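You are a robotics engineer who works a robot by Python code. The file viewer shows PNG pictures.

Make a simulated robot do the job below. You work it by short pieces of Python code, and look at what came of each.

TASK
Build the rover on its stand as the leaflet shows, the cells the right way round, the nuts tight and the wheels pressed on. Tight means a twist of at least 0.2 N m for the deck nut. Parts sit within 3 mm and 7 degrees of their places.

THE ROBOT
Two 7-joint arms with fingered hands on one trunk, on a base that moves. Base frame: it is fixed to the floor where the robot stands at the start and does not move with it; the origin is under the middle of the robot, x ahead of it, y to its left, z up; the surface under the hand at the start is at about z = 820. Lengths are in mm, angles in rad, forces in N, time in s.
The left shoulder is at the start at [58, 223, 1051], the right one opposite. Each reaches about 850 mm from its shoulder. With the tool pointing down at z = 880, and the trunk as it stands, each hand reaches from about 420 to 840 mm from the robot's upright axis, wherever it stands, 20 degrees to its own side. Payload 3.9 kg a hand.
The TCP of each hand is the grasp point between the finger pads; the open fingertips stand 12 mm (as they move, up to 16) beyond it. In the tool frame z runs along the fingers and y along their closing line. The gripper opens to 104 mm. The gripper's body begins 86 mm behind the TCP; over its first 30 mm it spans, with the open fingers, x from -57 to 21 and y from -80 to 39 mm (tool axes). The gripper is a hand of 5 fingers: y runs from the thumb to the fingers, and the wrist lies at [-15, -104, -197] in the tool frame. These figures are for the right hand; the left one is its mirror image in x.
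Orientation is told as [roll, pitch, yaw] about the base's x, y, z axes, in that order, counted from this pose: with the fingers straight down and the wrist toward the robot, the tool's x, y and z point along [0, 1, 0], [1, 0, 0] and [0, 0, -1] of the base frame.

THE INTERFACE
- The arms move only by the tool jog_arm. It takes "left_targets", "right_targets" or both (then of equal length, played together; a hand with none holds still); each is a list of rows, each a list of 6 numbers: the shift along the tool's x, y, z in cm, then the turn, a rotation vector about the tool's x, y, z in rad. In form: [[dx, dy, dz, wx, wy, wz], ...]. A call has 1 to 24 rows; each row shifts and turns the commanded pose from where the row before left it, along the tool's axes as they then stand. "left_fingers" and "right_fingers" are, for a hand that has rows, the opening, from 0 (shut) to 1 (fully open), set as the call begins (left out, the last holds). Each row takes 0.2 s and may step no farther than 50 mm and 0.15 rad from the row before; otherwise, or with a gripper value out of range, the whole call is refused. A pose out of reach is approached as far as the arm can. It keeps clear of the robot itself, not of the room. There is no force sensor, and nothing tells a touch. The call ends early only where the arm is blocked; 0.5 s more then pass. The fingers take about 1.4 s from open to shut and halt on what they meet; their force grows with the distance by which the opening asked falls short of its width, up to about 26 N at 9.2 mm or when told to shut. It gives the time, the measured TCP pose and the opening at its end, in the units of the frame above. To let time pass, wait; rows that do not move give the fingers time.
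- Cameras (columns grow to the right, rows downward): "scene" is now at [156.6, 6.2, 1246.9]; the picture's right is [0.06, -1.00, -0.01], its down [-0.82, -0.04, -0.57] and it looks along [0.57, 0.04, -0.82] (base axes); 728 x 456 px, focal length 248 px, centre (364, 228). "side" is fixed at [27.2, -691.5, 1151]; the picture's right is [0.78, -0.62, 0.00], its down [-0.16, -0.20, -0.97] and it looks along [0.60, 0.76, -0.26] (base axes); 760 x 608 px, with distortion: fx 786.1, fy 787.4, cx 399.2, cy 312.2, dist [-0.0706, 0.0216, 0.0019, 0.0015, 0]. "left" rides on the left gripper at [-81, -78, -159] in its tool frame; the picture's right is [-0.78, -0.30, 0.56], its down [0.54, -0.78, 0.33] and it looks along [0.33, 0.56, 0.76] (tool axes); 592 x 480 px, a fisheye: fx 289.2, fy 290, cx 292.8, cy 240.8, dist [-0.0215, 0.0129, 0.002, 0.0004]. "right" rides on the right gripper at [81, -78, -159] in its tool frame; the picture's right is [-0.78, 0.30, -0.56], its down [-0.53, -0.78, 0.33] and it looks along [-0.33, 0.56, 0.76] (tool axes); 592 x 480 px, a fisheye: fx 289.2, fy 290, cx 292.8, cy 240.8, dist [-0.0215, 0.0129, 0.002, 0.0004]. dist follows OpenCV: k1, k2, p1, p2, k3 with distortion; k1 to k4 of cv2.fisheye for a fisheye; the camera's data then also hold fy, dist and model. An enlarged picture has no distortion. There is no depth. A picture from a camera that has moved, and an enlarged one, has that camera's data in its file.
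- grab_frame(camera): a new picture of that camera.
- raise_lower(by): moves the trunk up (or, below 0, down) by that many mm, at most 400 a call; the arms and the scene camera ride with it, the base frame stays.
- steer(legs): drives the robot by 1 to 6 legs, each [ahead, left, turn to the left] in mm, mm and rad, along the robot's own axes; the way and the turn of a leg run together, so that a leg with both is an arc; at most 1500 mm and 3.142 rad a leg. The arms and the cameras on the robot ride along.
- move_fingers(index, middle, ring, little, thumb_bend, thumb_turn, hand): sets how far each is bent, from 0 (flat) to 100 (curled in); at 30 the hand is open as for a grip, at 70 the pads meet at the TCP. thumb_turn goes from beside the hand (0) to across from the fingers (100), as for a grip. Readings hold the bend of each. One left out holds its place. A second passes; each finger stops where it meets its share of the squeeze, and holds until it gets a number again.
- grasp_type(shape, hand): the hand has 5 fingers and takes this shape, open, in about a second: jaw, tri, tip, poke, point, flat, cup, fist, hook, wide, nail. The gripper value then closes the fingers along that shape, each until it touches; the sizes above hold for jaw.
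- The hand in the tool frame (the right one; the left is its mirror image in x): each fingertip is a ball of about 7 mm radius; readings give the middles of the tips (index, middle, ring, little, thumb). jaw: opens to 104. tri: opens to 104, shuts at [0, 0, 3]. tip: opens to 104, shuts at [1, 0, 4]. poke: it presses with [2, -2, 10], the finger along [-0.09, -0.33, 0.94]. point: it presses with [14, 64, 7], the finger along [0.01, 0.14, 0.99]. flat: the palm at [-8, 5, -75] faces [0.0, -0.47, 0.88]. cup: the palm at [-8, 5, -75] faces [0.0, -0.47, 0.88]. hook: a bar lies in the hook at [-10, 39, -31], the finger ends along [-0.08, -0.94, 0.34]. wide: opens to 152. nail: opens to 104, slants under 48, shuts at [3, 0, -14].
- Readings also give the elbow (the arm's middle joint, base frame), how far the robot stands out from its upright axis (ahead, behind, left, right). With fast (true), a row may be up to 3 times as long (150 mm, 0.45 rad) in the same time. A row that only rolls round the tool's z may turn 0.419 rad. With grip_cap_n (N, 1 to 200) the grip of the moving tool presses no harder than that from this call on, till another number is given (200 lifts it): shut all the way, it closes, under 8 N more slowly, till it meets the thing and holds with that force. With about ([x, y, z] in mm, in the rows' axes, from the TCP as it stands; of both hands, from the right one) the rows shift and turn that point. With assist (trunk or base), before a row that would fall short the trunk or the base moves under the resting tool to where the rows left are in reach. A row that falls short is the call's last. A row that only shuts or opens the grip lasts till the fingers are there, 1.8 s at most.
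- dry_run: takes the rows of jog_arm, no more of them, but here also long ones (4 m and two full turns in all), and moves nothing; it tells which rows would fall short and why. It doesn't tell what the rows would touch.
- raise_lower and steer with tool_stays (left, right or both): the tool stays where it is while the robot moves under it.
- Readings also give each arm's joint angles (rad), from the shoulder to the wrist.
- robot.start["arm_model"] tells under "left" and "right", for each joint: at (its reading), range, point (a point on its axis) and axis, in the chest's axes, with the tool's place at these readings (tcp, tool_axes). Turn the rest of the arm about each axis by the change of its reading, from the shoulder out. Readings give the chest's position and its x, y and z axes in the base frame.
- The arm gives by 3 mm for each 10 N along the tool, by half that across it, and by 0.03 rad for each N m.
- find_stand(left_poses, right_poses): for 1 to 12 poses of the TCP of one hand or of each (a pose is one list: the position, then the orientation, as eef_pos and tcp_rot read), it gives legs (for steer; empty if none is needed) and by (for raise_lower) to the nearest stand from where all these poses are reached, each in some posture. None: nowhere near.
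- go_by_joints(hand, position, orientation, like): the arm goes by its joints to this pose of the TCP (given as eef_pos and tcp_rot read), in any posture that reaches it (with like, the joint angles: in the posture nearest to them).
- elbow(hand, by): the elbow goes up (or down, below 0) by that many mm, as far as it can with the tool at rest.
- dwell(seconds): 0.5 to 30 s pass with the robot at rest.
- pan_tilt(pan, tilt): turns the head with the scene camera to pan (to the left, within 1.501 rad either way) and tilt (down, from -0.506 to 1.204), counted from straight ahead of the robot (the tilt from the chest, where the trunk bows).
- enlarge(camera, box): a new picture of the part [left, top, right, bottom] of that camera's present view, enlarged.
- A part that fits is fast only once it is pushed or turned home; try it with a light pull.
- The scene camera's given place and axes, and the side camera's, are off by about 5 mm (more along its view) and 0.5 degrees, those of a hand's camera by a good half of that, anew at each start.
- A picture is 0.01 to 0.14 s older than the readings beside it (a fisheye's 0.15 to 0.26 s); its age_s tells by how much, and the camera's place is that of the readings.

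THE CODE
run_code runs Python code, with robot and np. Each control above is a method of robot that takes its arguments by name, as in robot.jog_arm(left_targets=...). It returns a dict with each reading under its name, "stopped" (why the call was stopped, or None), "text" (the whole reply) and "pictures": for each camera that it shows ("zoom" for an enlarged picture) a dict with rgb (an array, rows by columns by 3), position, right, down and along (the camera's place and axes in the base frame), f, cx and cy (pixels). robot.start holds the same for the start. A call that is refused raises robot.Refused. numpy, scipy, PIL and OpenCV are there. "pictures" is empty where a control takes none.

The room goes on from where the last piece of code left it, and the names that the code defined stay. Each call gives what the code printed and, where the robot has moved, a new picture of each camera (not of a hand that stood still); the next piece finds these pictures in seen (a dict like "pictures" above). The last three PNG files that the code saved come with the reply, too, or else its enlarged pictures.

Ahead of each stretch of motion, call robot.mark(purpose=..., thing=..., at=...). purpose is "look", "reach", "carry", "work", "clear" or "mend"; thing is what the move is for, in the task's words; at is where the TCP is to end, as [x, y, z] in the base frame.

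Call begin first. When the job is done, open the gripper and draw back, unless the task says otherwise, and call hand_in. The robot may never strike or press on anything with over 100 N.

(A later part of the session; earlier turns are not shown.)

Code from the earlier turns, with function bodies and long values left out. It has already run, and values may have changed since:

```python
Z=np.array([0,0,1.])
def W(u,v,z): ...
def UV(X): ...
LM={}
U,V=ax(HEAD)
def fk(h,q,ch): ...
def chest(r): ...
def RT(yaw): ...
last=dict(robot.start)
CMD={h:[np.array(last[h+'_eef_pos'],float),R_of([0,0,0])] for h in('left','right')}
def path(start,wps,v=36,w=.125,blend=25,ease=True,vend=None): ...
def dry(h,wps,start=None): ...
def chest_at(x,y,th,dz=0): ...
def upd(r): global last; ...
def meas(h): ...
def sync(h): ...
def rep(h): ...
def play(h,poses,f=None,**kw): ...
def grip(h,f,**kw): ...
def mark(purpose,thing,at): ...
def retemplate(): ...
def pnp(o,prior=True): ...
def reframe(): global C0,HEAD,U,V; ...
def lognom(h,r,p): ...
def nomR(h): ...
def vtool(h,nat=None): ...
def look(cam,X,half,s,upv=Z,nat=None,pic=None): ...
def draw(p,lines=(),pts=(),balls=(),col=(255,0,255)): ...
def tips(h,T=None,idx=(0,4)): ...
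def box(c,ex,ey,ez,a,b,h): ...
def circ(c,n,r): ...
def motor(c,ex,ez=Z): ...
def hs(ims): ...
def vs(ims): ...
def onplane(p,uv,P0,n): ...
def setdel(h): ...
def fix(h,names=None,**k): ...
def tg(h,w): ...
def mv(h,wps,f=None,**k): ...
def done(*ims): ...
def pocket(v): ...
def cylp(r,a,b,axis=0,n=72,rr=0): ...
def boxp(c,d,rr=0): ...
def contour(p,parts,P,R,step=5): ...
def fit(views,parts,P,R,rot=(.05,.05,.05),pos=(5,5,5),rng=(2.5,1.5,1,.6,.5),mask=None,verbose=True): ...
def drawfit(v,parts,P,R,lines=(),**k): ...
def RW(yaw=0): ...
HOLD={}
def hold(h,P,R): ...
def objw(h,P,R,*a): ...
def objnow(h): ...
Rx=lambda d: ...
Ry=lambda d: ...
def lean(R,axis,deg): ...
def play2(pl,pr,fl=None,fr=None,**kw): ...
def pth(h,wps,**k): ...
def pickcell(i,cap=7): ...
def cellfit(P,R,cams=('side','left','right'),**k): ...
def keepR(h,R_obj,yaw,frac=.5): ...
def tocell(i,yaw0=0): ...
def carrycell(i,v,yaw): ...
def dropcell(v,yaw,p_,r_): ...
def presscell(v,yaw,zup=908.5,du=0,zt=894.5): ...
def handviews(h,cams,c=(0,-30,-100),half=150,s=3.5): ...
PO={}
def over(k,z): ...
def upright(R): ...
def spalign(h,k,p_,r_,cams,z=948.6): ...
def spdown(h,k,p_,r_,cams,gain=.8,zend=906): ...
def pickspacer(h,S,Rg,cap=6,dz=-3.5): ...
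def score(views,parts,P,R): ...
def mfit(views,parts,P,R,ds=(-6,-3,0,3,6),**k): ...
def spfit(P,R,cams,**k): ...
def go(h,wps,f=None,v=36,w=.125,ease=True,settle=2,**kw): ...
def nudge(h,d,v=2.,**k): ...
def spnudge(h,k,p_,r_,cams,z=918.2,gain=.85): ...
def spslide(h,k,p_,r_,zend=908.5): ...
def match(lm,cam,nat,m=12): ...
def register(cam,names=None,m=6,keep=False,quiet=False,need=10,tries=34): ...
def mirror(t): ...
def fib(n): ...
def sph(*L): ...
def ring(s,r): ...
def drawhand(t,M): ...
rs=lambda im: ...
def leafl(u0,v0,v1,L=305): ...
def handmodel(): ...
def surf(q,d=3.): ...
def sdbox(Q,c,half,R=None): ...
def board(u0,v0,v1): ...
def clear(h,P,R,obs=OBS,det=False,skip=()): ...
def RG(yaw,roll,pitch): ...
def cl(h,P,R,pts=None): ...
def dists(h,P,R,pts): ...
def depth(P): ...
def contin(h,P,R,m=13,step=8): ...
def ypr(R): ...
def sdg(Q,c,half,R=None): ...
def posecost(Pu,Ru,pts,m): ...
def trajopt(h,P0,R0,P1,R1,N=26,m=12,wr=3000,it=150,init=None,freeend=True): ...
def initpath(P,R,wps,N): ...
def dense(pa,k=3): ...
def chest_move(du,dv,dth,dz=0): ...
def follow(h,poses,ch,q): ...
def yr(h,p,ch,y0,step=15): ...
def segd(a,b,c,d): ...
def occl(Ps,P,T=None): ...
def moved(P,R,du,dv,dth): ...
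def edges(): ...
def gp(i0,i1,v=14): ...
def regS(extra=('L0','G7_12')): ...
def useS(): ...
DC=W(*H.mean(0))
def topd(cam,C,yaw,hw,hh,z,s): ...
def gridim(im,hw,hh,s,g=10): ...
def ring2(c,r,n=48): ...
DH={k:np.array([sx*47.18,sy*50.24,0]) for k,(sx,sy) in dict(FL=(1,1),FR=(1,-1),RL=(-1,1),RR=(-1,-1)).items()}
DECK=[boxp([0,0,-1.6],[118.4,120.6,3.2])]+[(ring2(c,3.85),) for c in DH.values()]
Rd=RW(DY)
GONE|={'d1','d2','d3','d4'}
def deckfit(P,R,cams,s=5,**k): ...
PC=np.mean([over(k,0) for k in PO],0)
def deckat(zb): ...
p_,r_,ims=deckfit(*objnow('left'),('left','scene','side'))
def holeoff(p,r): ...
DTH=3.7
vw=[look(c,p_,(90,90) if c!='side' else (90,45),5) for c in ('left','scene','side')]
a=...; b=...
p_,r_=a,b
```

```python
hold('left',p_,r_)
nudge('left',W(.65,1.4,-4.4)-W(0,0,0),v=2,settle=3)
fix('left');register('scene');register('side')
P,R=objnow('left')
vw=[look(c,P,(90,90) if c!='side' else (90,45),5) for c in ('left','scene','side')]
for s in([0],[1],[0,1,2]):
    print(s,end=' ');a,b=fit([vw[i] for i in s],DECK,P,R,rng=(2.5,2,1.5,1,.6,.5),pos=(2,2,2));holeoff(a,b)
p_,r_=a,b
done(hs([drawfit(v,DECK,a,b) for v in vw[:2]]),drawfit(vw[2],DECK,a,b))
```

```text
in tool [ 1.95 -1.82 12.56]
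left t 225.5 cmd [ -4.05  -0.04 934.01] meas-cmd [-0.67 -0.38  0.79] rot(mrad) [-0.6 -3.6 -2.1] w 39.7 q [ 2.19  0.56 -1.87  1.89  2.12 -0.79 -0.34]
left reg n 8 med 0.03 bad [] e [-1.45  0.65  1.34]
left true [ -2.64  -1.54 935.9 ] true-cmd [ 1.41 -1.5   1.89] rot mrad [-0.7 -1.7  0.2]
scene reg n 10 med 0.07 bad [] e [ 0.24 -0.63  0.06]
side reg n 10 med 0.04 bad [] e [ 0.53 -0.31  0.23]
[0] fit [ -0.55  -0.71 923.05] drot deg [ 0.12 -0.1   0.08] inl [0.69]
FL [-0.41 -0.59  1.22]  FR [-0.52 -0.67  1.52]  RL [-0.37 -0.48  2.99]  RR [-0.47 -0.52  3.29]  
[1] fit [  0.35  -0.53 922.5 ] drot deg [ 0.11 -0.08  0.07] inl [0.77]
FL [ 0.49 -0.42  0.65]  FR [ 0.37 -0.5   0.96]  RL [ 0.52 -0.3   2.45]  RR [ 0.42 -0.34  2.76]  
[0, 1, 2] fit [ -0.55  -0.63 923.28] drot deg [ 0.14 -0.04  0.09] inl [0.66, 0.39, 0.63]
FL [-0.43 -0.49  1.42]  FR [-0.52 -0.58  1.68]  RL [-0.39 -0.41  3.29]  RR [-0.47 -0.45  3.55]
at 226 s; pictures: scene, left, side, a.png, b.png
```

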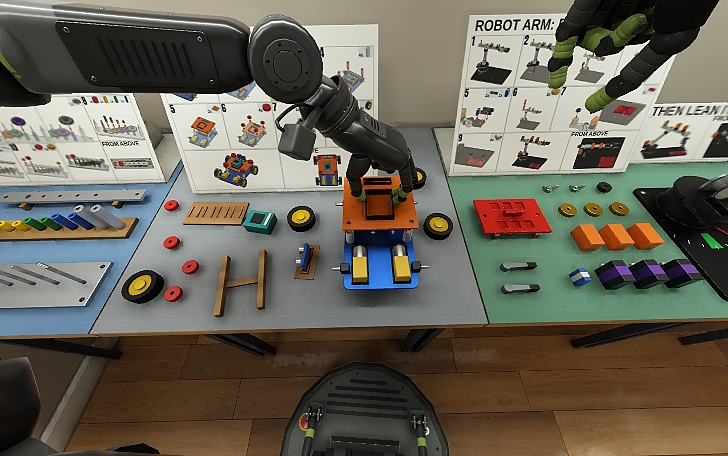

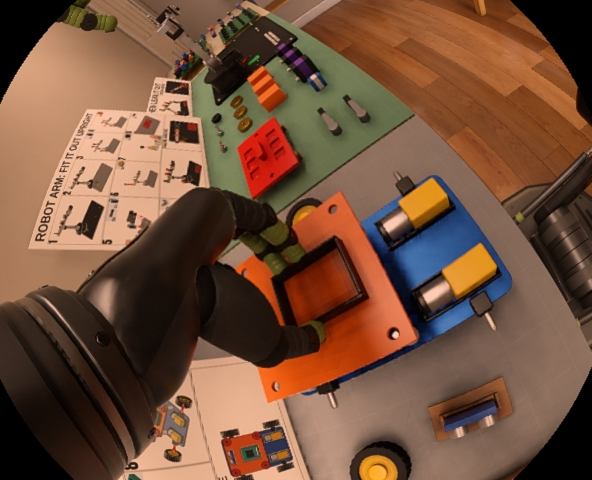

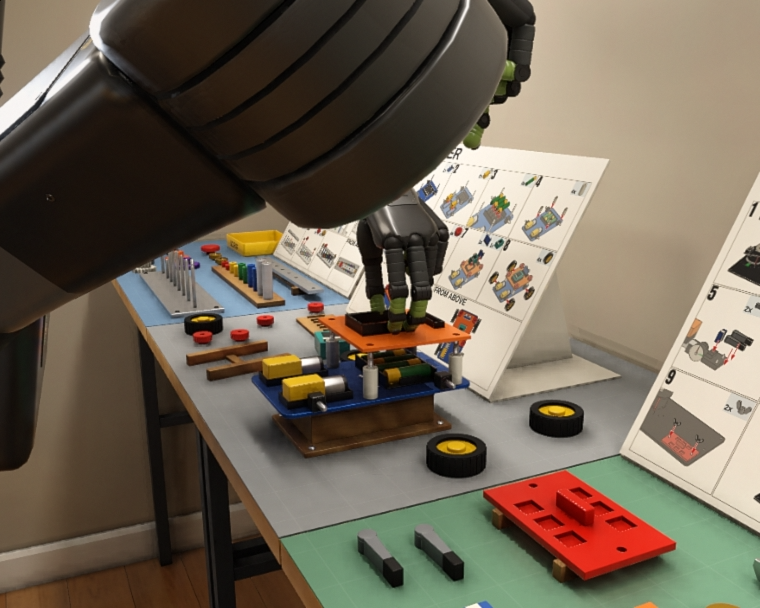

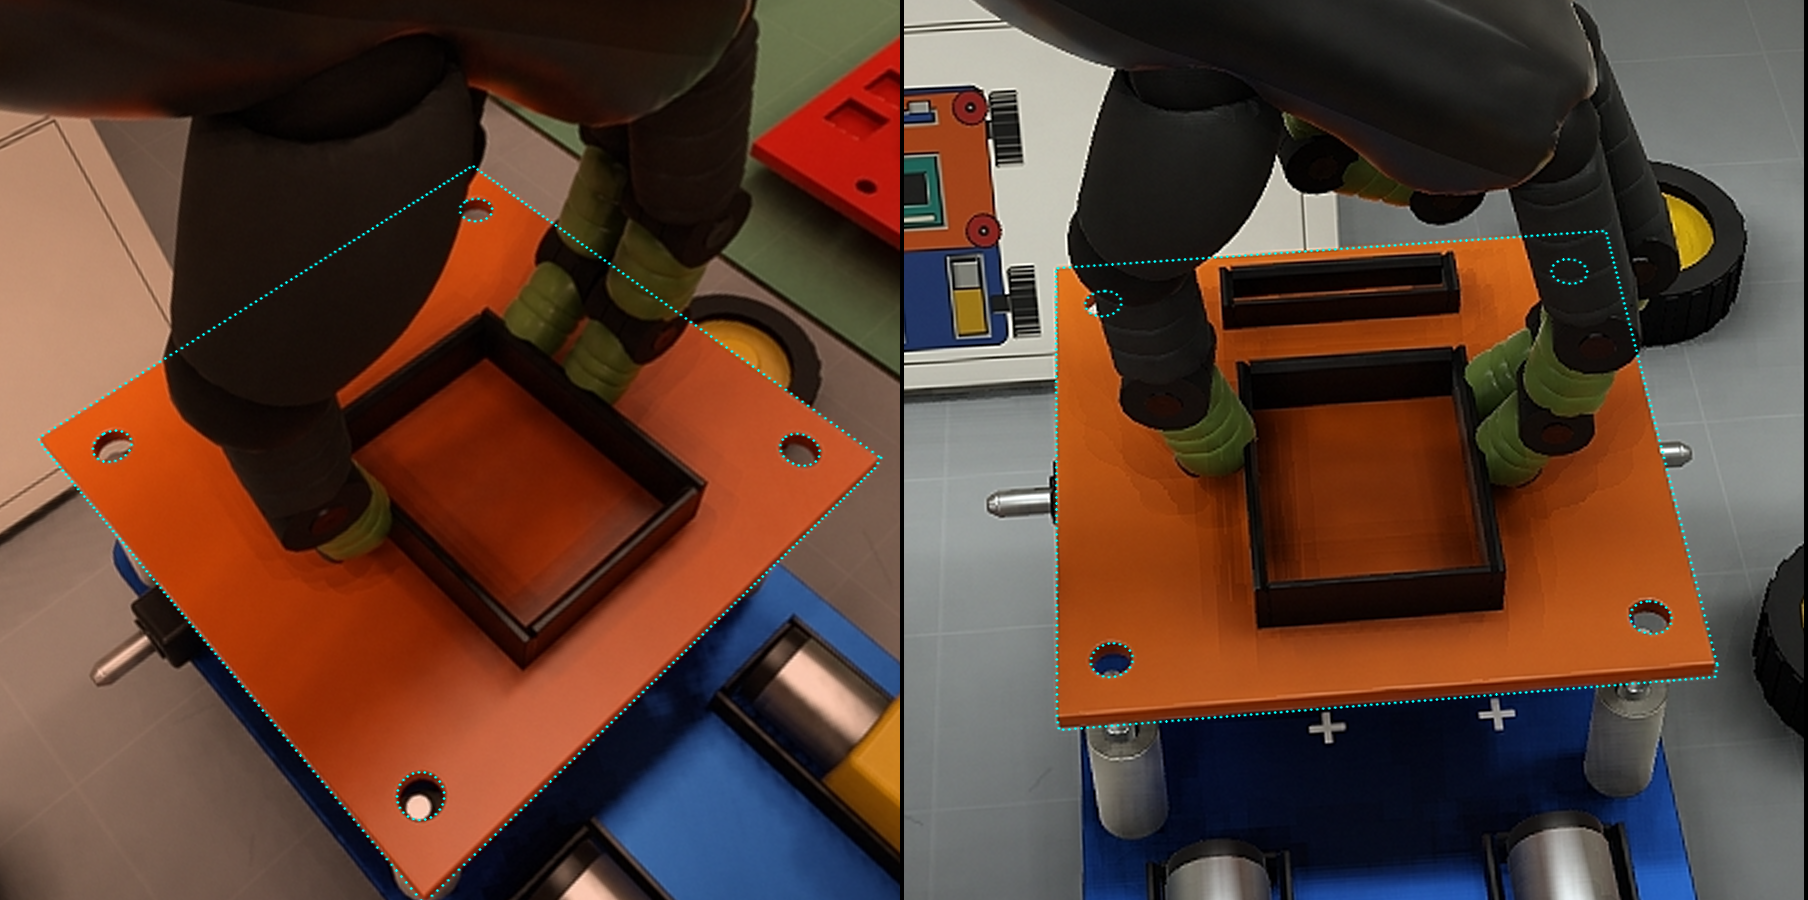

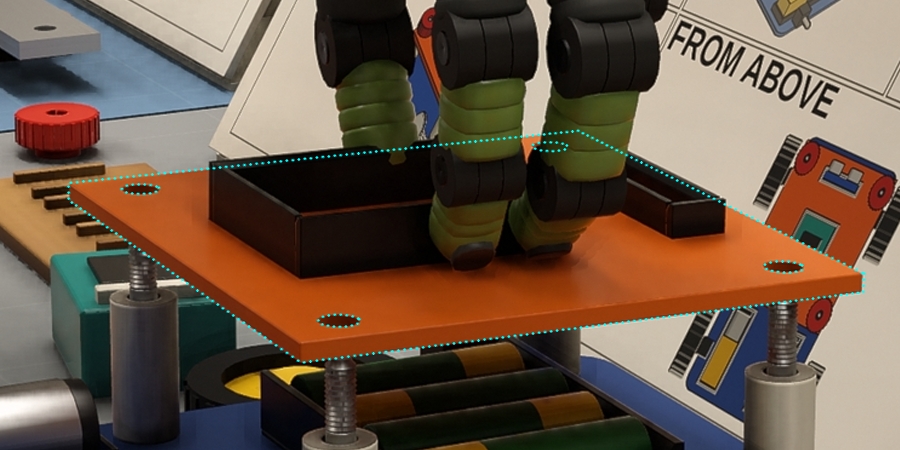

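```python
hold('left',p_,r_)
c,R=CMD['left'];d=.35*U+.5*V
go('left',[(c+d-1.2*Z,R,1.2),(c+d-7*Z,R,2),(c+d-15*Z,R,4),(c+d-18.8*Z,R,2)],settle=3)
fix('left');P,R=objnow('left')
vw=[look(c,P,(90,90) if c!='side' else (90,45),5) for c in ('left','scene','side')]
a,b=fit(vw,DECK,P,R,rng=(2.5,2,1.5,1,.6,.5),pos=(2,2,2));holeoff(a,b)
done(hs([drawfit(v,DECK,a,b) for v in vw[:2]]),drawfit(vw[2],DECK,a,b))
```

```text
in tool [ 2.03 -0.91 12.62]
left t 228.2 cmd [ -3.7    0.46 915.21] meas-cmd [ 0.69 -0.72  0.89] rot(mrad) [-0.6 -3.6 -2.1] w 39.3 q [ 2.17  0.55 -1.91  1.9   2.1  -0.74 -0.35]
left reg n 8 med 0.03 bad [] e [-1.09  0.85  1.14]
left true [ -1.77  -0.48 917.53] true-cmd [ 1.93 -0.94  2.32] rot mrad [ 0.  -1.7 -0.9]
fit [  0.58   0.42 904.95] drot deg [ 0.1  -1.13  0.44] inl [0.64, 0.53, 0.75]
FL [  0.45   0.87 -15.85]  FR [  1.03   0.78 -15.85]  RL [  0.47   0.33 -15.85]  RR [  1.06   0.29 -15.85]
at 228 s; pictures: scene, left, side, a.png, b.png
```

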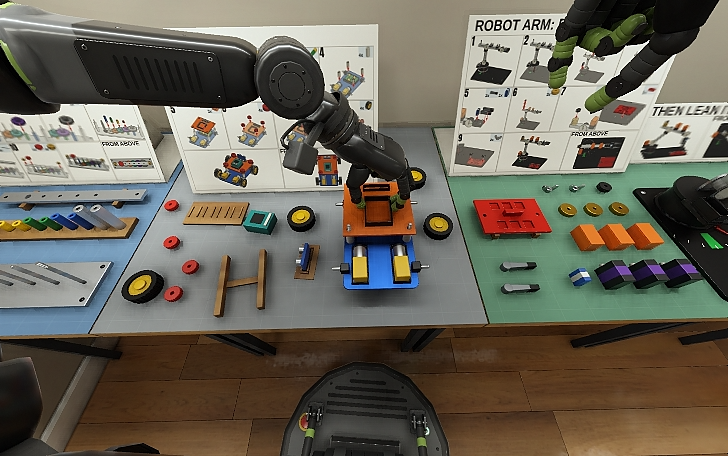

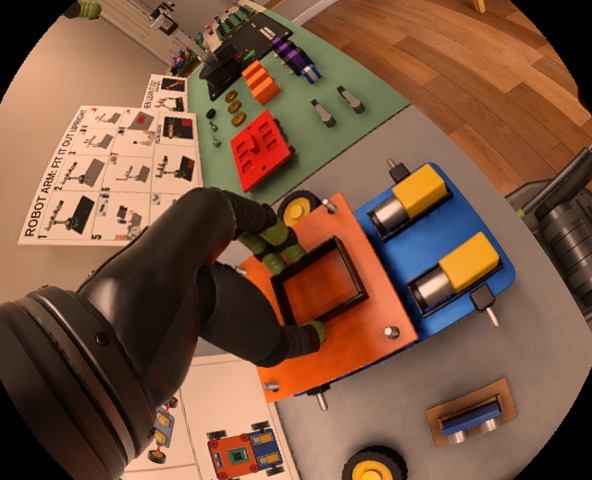

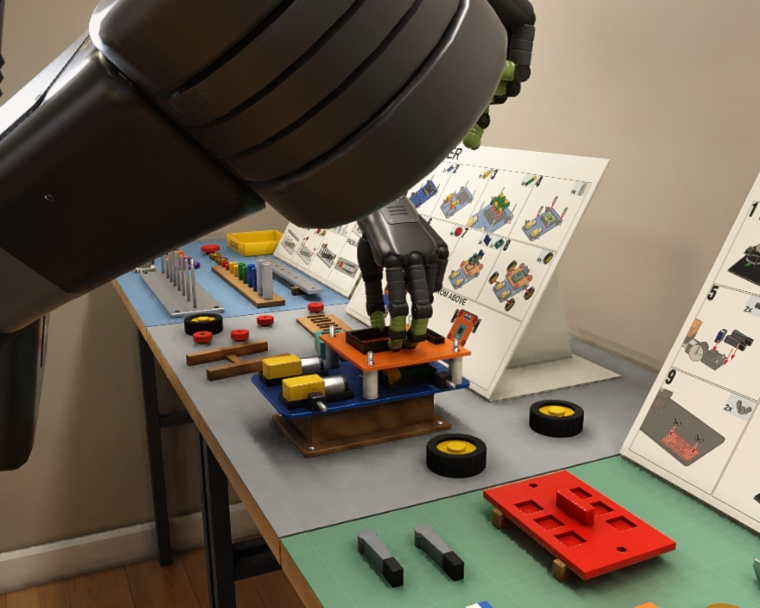

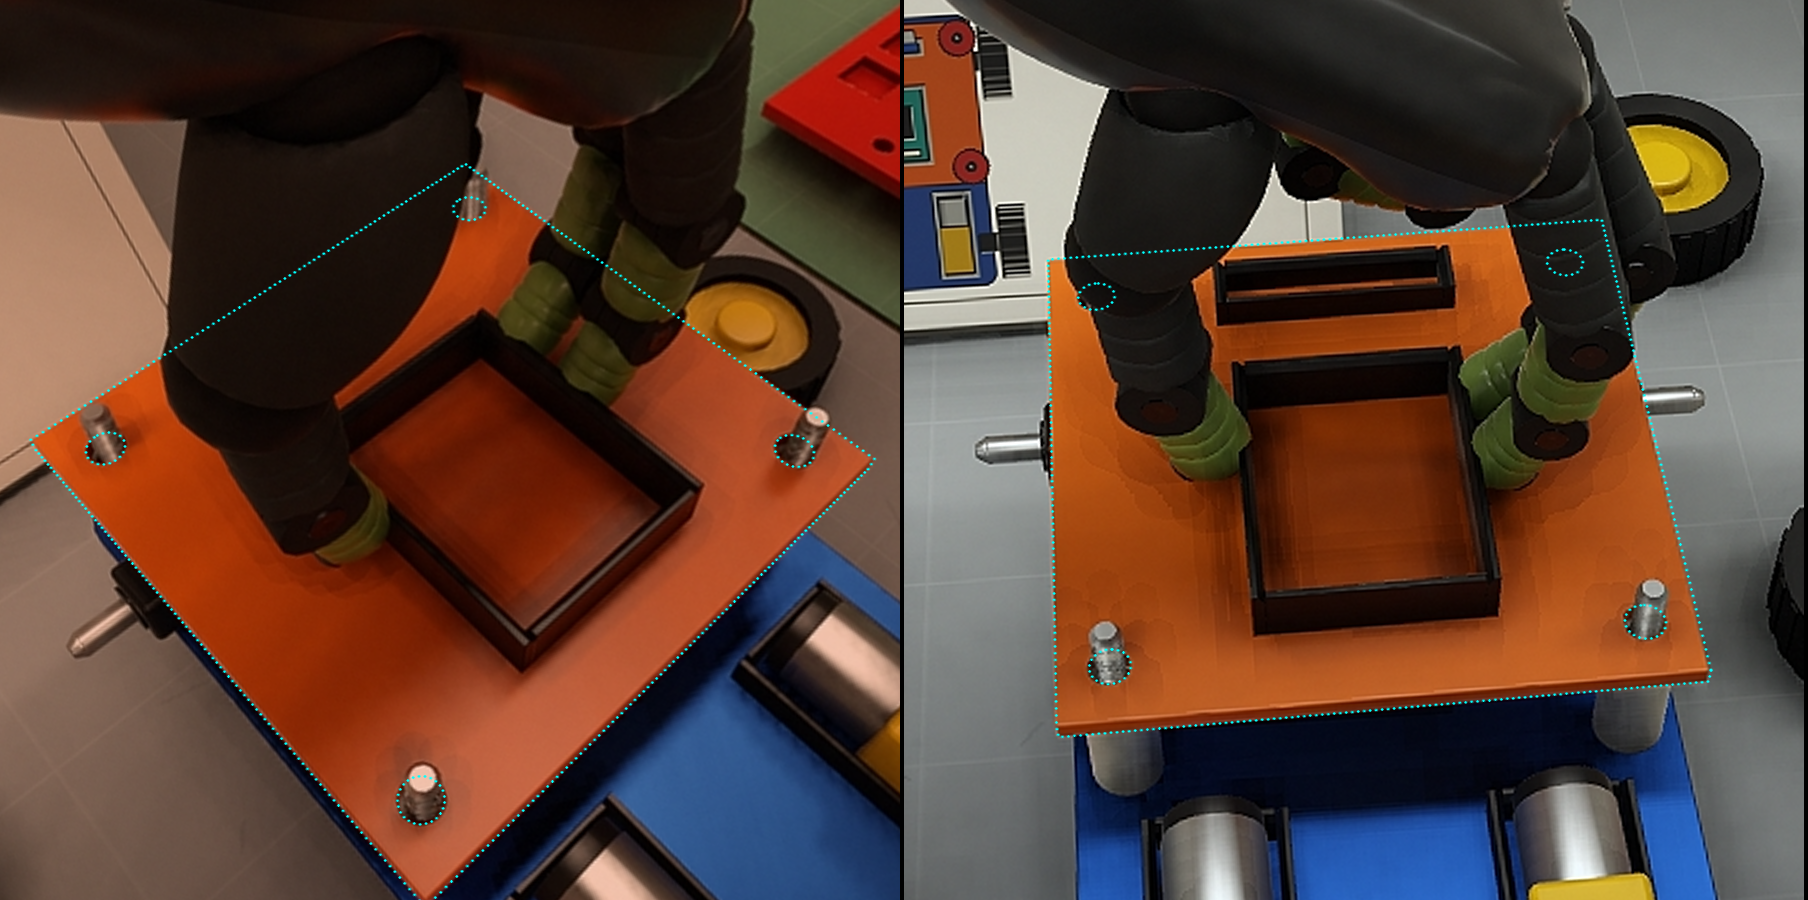

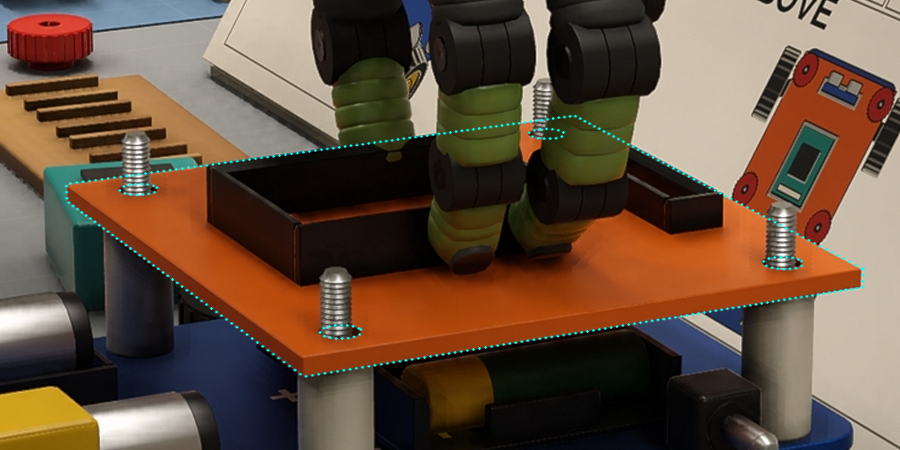

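```python
DK=(a,b);ZD=904.95
CHN=chest(last);q=np.array(last['right_joint angles']);Pq=fk('right',q,CHN);print(UV(Pq[2][3]),UV(Pq[2][5]),[occl(Pq[2],Pq[0],over(k,925)) for k in PO])
for (u,v,z,y) in [(-20,-320,1270,20),(0,-340,1220,20),(20,-340,1180,40),(-330,-420,950,80),(-300,-380,900,90),(40,-330,1200,60),(-20,-300,1330,20)]:
    ps=path(CMD['right'],[(W(u,v,z),RT(y))]);o=follow('right',ps,CHN,q)
    F=fk('right',o[-1][2],CHN);print((u,v,z,y),round(o[-1][0],1),round(o[-1][1],2),'elbow',UV(F[2][3]),occl(F[2],F[0]),occl(F[2],F[0],over('RR',925)),occl(F[2],F[0],over('RL',925)))
ims=[]
for n in('n3','n2'):
    X=LM[n]['X']
    ims.append(hs([look(c,X-6*Z,(20,16),14)['rgb'] for c in('side','scene')]))
done(vs(ims))
```

```text
[-256.97 -463.76 1169.64] [-136.06 -229.97 1320.04] [[91, 91, 131], [104, 104, 146], [87, 88, 160], [98, 98, 165]]
(-20, -320, 1270, 20) 0.0 0.11 elbow [-262.98 -443.1  1214.29] [140, 141, 265] [145, 147, 292] [131, 137, 290]
(0, -340, 1220, 20) 0.0 0.2 elbow [-266.64 -463.72 1180.11] [103, 103, 234] [108, 108, 263] [98, 98, 266]
(20, -340, 1180, 40) 0.0 0.25 elbow [-252.61 -466.77 1156.75] [78, 78, 218] [84, 84, 249] [74, 75, 255]
(-330, -420, 950, 80) 0.1 0.11 elbow [-602.62 -442.32 1035.77] [284, 86, 84] [263, 83, 78] [239, 74, 67]
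(-300, -380, 900, 90) 0.0 0.28 elbow [-581.7  -458.52 1041.2 ] [284, 53, 53] [263, 44, 44] [239, 31, 31]
(40, -330, 1200, 60) 0.0 0.1 elbow [-212.09 -430.27 1181.52] [106, 109, 244] [114, 121, 276] [100, 113, 282]
(-20, -300, 1330, 20) 0.0 0.05 elbow [-256.49 -398.37 1264.75] [190, 202, 320] [191, 209, 345] [172, 198, 341]
at 228 s; pictures: a.png
```

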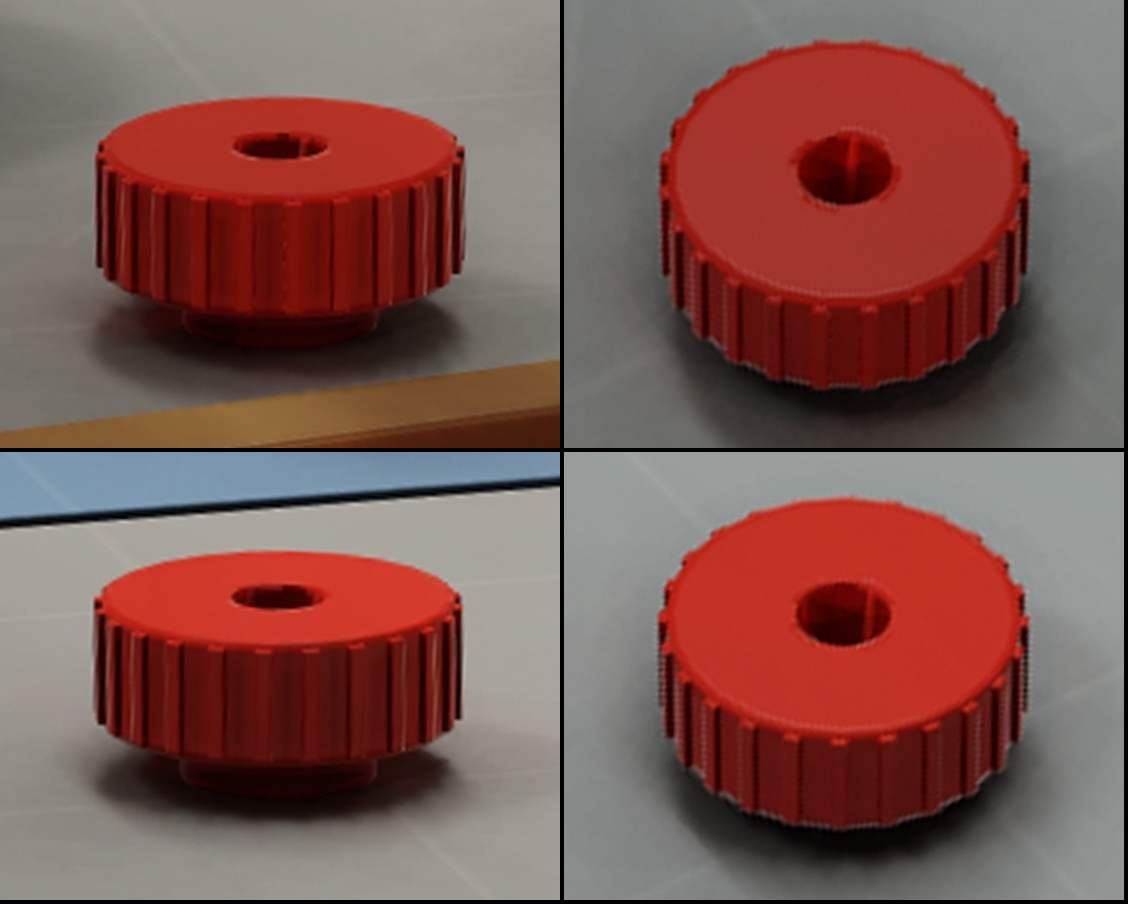

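```python
NUT=[cylp(13.0,-9,-.3,axis=2),cylp(7,-13,-9,axis=2),(ring2([0,0,0],3.4),)]
def nutfit(P,R,cams,rot=(.08,.08,.001),**k):
    vw=[look(c,P-5*R[:,2],(24,20),10) for c in cams]
    p_,r_=mfit(vw,NUT,P,R,rot=rot,ds=(-2,0,2),**k);print('tilt u,v deg',np.degrees([r_[:,2]@U,r_[:,2]@V]))
    return p_,r_,hs([drawfit(v,NUT,p_,r_) for v in vw])
NP={}
for n in('n1','n2','n3','n4'):
    NP[n],_,im=nutfit(LM[n]['X'],RW(),('scene','side'),rot=(.001,.001,.001))
gN=NP['n3']+.8*Z;RgN=RT(-90)
mark('clear','deck',W(0,0,960))
grip('left',.56)
mark('reach','nut',gN)
c,R=CMD['left']
pl=path(CMD['left'],[(c+30*Z,R,22),tg('left',(W(-25,130,965),RgN)),tg('left',(gN+W(0,-15,75)-W(0,0,0),RgN)),tg('left',(gN+22*Z,RgN,20))],v=42)
pr=pth('right',[(W(0,-350,1230),RT(20))],v=22)
play2(pl[:4],pr[:4]);play2(pl[4:]+[pl[-1]]*2,pr[4:],fl=.38)
fix('left');print(last['left_fingertips'])
p_,r_,im=nutfit(NP['n3'],RW(),('left','side'),rot=(.001,.001,.001));done(im)
```

```text
fit [ 77.35 444.23 833.76] drot deg [-0.01  0.01 -0.  ] inl [0.61, 0.81]
tilt u,v deg [0.02 0.02]
fit [-17.96 404.54 833.72] drot deg [-0.    0.01 -0.  ] inl [0.7, 0.76]
tilt u,v deg [0.02 0.01]
fit [-72.38 347.2  833.71] drot deg [-0.    0.01  0.  ] inl [0.66, 0.85]
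tilt u,v deg [0.01 0.01]
fit [-122.95  357.69  833.71] drot deg [ 0.  0. -0.] inl [0.65, 0.83]
tilt u,v deg [ 0.01 -0.01]
left t 229.8 cmd [ -3.7    0.46 915.21] meas-cmd [ 0.53 -0.45  0.39] rot(mrad) [-3.6 -1.6  1.9] w 60.3 q [ 2.17  0.55 -1.91  1.9   2.1  -0.74 -0.34]
left t 231.1 cmd [-17.3   76.84 955.43] meas-cmd [-1.33 -1.29  4.37] rot(mrad) [-3.2 -7.6 -0.6] w 58.5 q [ 2.26  0.8  -1.85  2.01  2.19 -0.91 -0.44]
right t 231.1 cmd [ -25.66 -235.51 1158.87] meas-cmd [-0.56 -4.62  0.13] rot(mrad) [ 6.1  0.1 -2.2] w 30.2 q [ 2.37  1.03 -1.3   1.81  1.83 -1.67  0.49]
left t 234.5 cmd [-74.32 348.14 854.19] meas-cmd [-0.09  0.08  1.51] rot(mrad) [ 2.  -1.7  3. ] w 38.7 q [ 2.11  1.65 -1.91  2.08  2.13 -1.31 -1.11]
right t 234.5 cmd [  -0.59 -346.19 1227.89] meas-cmd [-1.49 -1.26 -0.39] rot(mrad) [ 4.5 -5.7  2. ] w 30.2 q [ 2.46  0.98 -1.32  1.32  1.8  -1.83  0.07]
left reg n 10 med 0.07 bad [] e [-0.4   0.    1.74]
left true [-73.38 349.05 856.17] true-cmd [0.93 0.91 1.98] rot mrad [ 1.8 -1.8  0.2]
[[-7.7, 27.0, 4.0], [9.1, 26.7, 4.1], [25.2, -6.4, -54.8], [36.0, -7.6, -60.6], [0.1, -28.4, 3.0]]
fit [-72.45 347.21 833.71] drot deg [0. 0. 0.] inl [0.56, 0.77]
tilt u,v deg [ 0. -0.]
at 235 s; pictures: scene, right, left, side, a.png
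```

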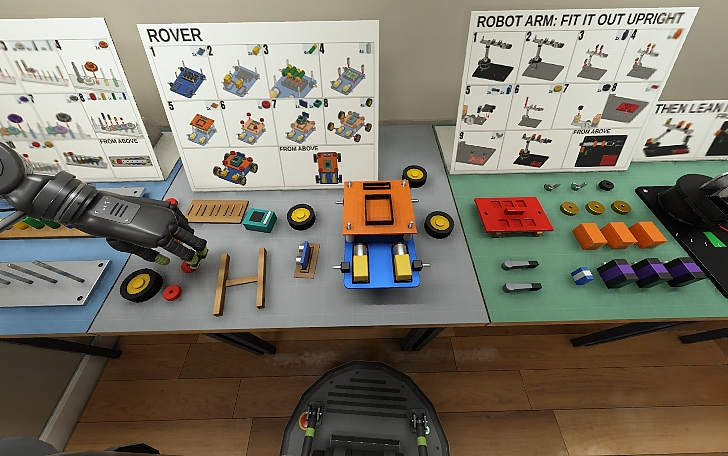

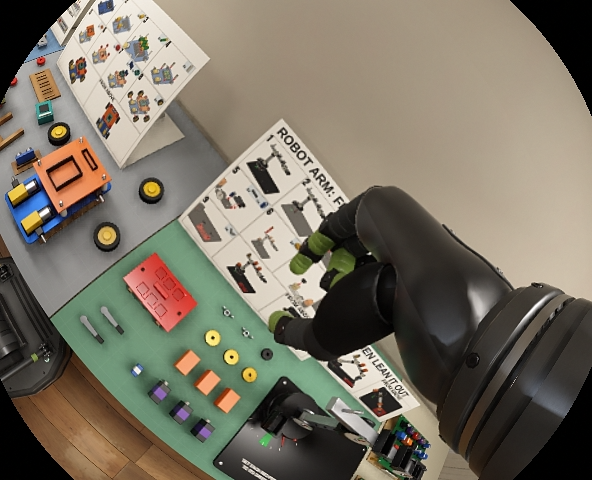

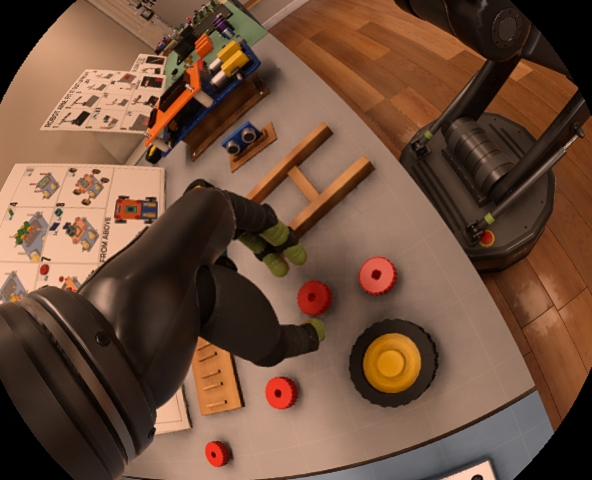

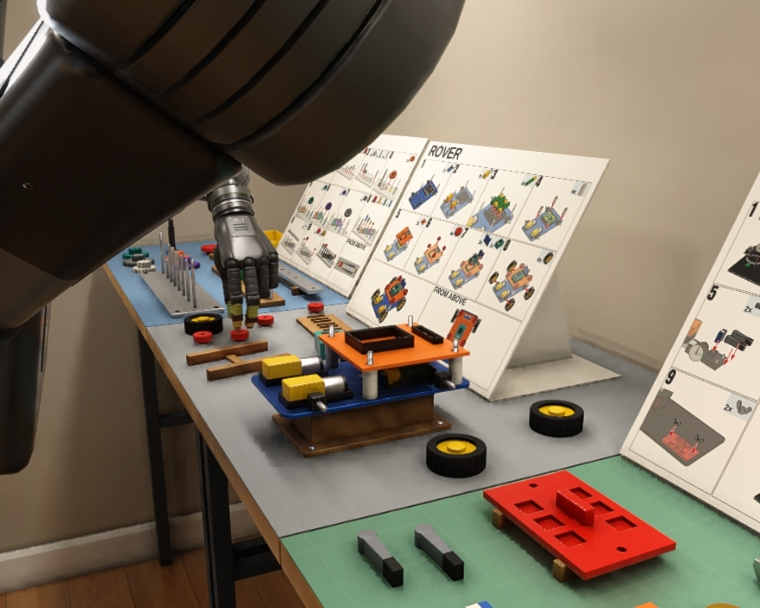

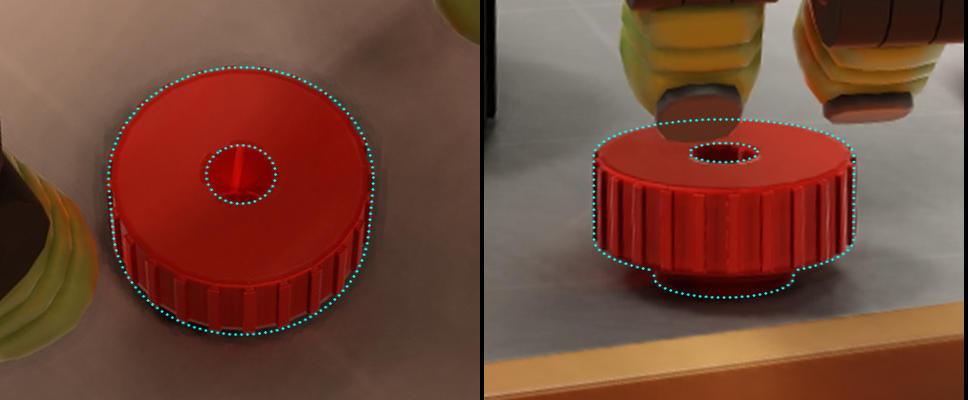

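```python
def picknut(n,Rg,cap=8):
    S=NP[n];g=S+.9*Z-.5*Rg[:,0]-.3*Rg[:,1]
    mv('left',[(g+7*Z,Rg,12),(g,Rg,5)],settle=1);grip('left',0,grip_cap_n=cap);GONE.add(n);print(last['left_fingertips'])
    HOLD['left']=(Rg.T@(S-g),Rg.T@RW())
picknut('n3',RgN)
fix('left');p_,r_,im=nutfit(NP['n3'],RW(),('left','side'));hold('left',p_,r_)
P,R=vtool('left')
for t in tips('left',idx=(0,1,4)): print(R.T@(t-p_))
done(im)
CHN=chest(last)
wps=[(P+10*Z,R,8),(P+90*Z,RT(-80)),(W(-50,200,990),RT(-30)),(over('RL',975),RT(40)),(over('RL',945),RT(80))]
print(dry('left',[tg('left',w) for w in wps]+[(over('RL',930),RT(y)) for y in(90,0,-90,-180,-220)]))
```

```text
left t 236.0 cmd [-73.82 346.59 832.64] meas-cmd [-0.08 -0.72  0.66] rot(mrad) [3.8 0.2 4.2] w 38.7 q [ 2.07  1.65 -1.94  2.08  2.11 -1.24 -1.15]
left t 237.4 cmd [-73.82 346.59 832.64] meas-cmd [-0.08 -0.72  0.86] rot(mrad) [ 3.8 -1.8  4.2] w 17.2 q [ 2.07  1.65 -1.94  2.08  2.11 -1.24 -1.15]
[[-9.0, 12.5, 4.4], [8.6, 14.9, 4.6], [25.8, -6.6, -56.8], [36.1, -8.0, -63.8], [-0.2, -19.6, 2.9]]
left reg n 10 med 0.06 bad [] e [-1.53 -0.14 -0.52]
left true [-72.85 346.24 834.63] true-cmd [ 0.97 -0.35  1.99] rot mrad [ 4.4 -1.2  1.4]
fit [-71.95 347.98 833.85] drot deg [-0.03  0.25  0.  ] inl [0.56, 0.32]
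tilt u,v deg [ 1.94 -0.3 ]
in tool [ 0.9  -1.74  0.78]
[-9.9  14.24  3.62]
[ 7.7  16.64  3.82]
[ -1.1  -17.86   2.12]
every row is in reach
left fingertips at the last pose, as now bent (base frame): [[472.0, 0.0, 927.0], [457.0, -9.0, 927.0], [457.0, -37.0, 988.0], [449.0, -44.0, 995.0], [484.0, -31.0, 928.0]]
at 237 s; pictures: scene, left, side, a.png
```

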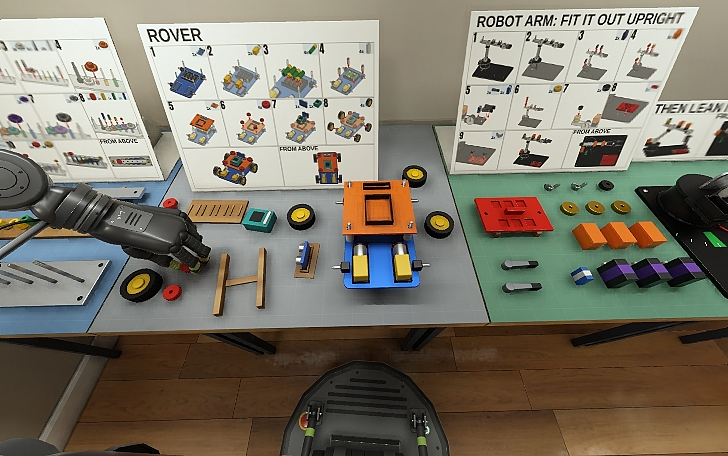

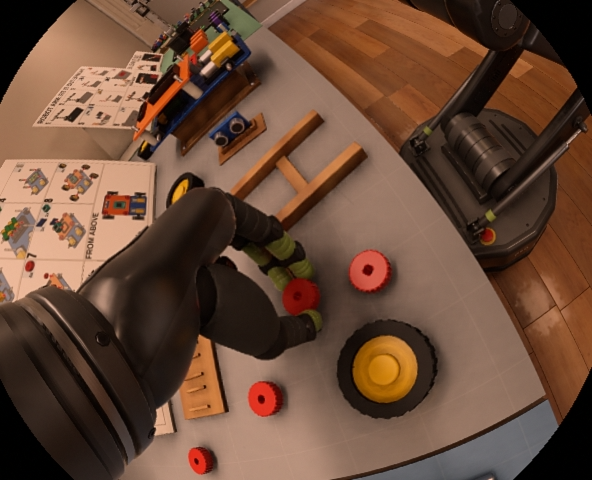

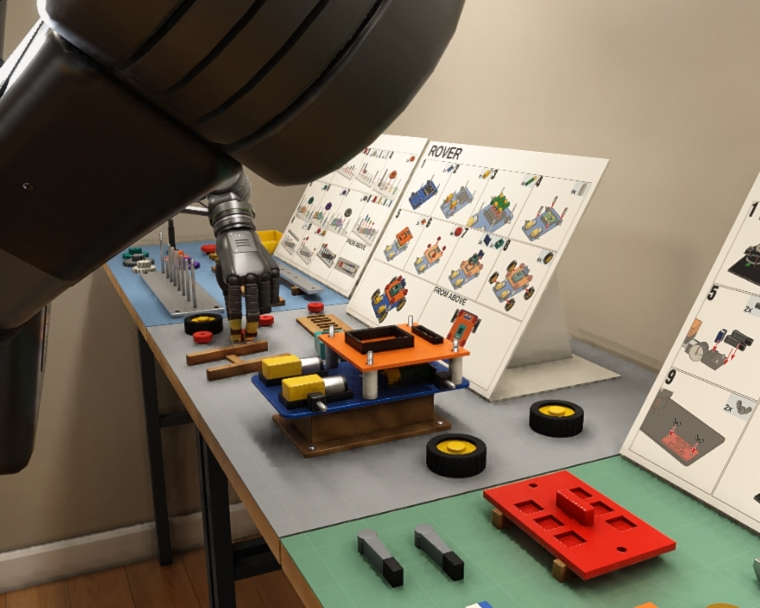

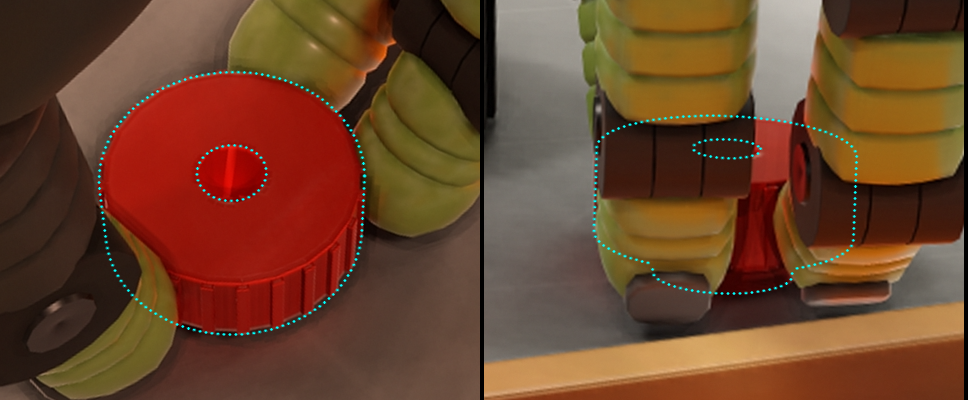

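```python
HOLD['left']=(HOLD['left'][0],RgN.T@RW())
def nutw(P,yaw,*a):
    Rt=RT(yaw);return (np.array(P,float)-Rt@HOLD['left'][0],Rt)+a
mark('carry','nut',over('RL',930))
mv('left',[(P+10*Z,R,8),(P+70*Z+W(5,-20,0)-W(0,0,0),RT(-82),30),nutw(W(-45,190,965),-20),nutw(over('RL',952),52),nutw(over('RL',935),60,6)],v=42,w=.145,settle=3)
fix('left');register('scene');register('side')
P,R=objnow('left');p_,r_,im=nutfit(P,R,('left','side','scene'));print('off',UV(p_-13*r_[:,2])-UV(over('RL',917.1)));hold('left',p_,r_);done(im)
```

```text
left t 244.2 cmd [-46.63  51.51 933.79] meas-cmd [-0.57 -1.04  1.11] rot(mrad) [ 1.7 -1.9  0.4] w 16.2 q [ 2.4   0.11 -1.89  1.96  1.9  -1.76  2.78]
left reg n 10 med 0.04 bad [] e [ 1.82  0.32 -0.83]
left true [-45.46  50.38 936.64] true-cmd [ 1.17 -1.13  2.85] rot mrad [2.3 0.5 1.5]
scene reg n 10 med 0.06 bad [] e [ 0.21 -0.36 -0.02]
side reg n 10 med 0.04 bad [] e [ 0.61 -0.25  0.15]
fit [-46.37  50.38 936.19] drot deg [-0.02 -0.01  0.  ] inl [0.47, 0.47, 0.47]
tilt u,v deg [1.13 1.51]
off [ 0.68 -0.06  6.1 ]
in tool [ 0.79 -0.45  0.45]
at 244 s; pictures: scene, left, side, a.png
```

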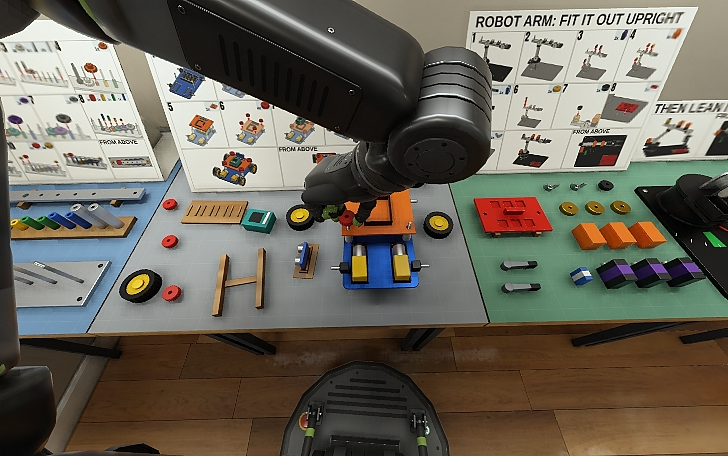

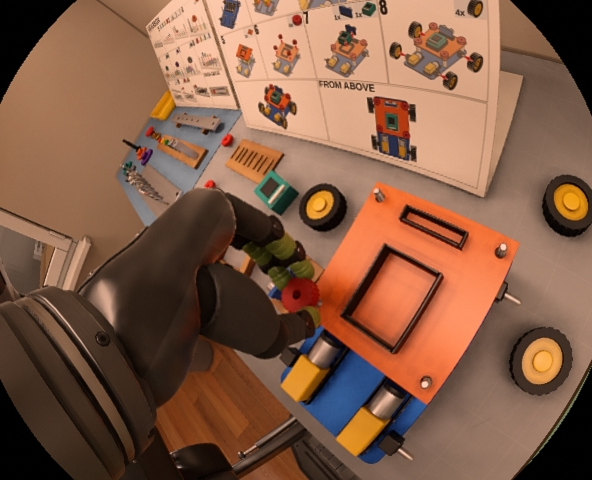

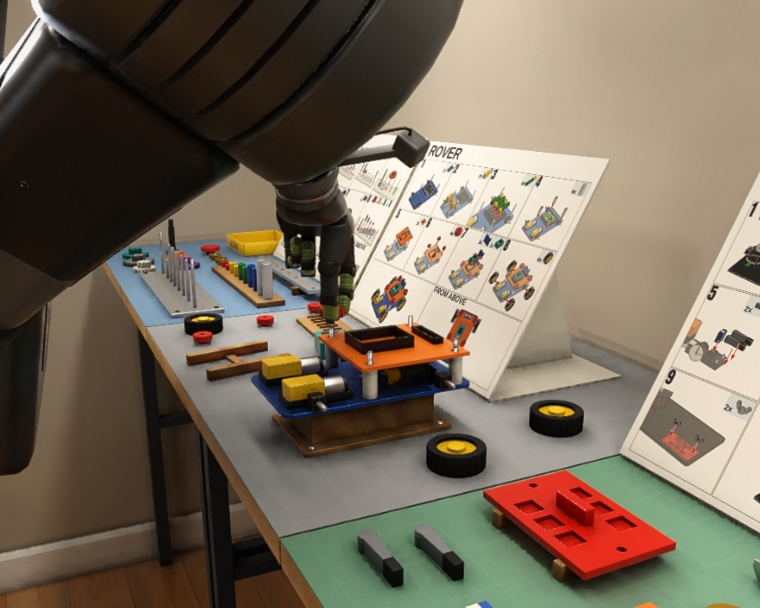

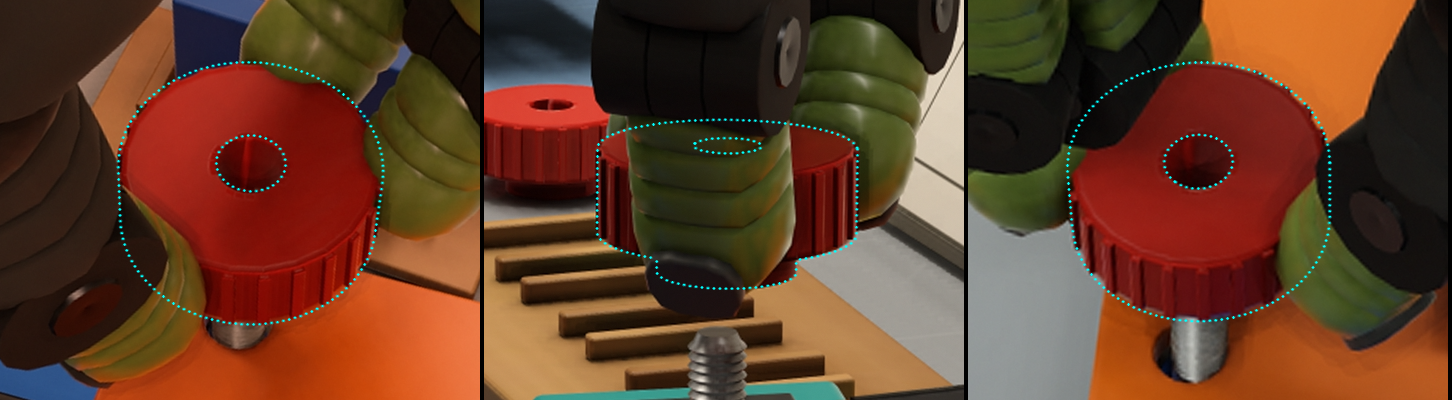

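```python
c,R=CMD['left'];d=-.7*U+.0*V
go('left',[(c+d-4*Z,R,3),(c+d-9.3*Z,R,1.5)],settle=3)
def nutchk(k,cams=('left','side','scene'),z=None):
    fix('left');P,R=objnow('left')
    if z is not None: P=over(k,z)
    p_,r_,im=nutfit(P,RW(),cams,rot=(.03,.03,.001));Pt,Rt=vtool('left')
    print('off',UV(p_-13*r_[:,2])-UV(over(k,917.1)),'top',round(p_[2],2),'in tool',Rt.T@(p_-Pt));return p_,r_,im
p_,r_,im=nutchk('RL');done(im)
```

```text
left t 246.3 cmd [-47.33  51.51 924.49] meas-cmd [-0.46 -0.65  1.51] rot(mrad) [ 1.7 -1.9  0.4] w 16.2 q [ 2.38  0.1  -1.9   1.97  1.89 -1.75  2.8 ]
left reg n 10 med 0.04 bad [] e [ 1.97 -0.76 -1.58]
left true [-46.01  50.92 927.11] true-cmd [ 1.31 -0.59  2.62] rot mrad [ 1.8 -0.1  1.2]
fit [-47.06  50.77 926.68] drot deg [-0.19  0.14  0.  ] inl [0.44, 0.41, 0.45]
tilt u,v deg [0.8  1.98]
off [ 0.06  0.21 -3.41] top 926.68 in tool [ 0.84 -0.66  0.43]
at 246 s; pictures: scene, left, side, a.png
```

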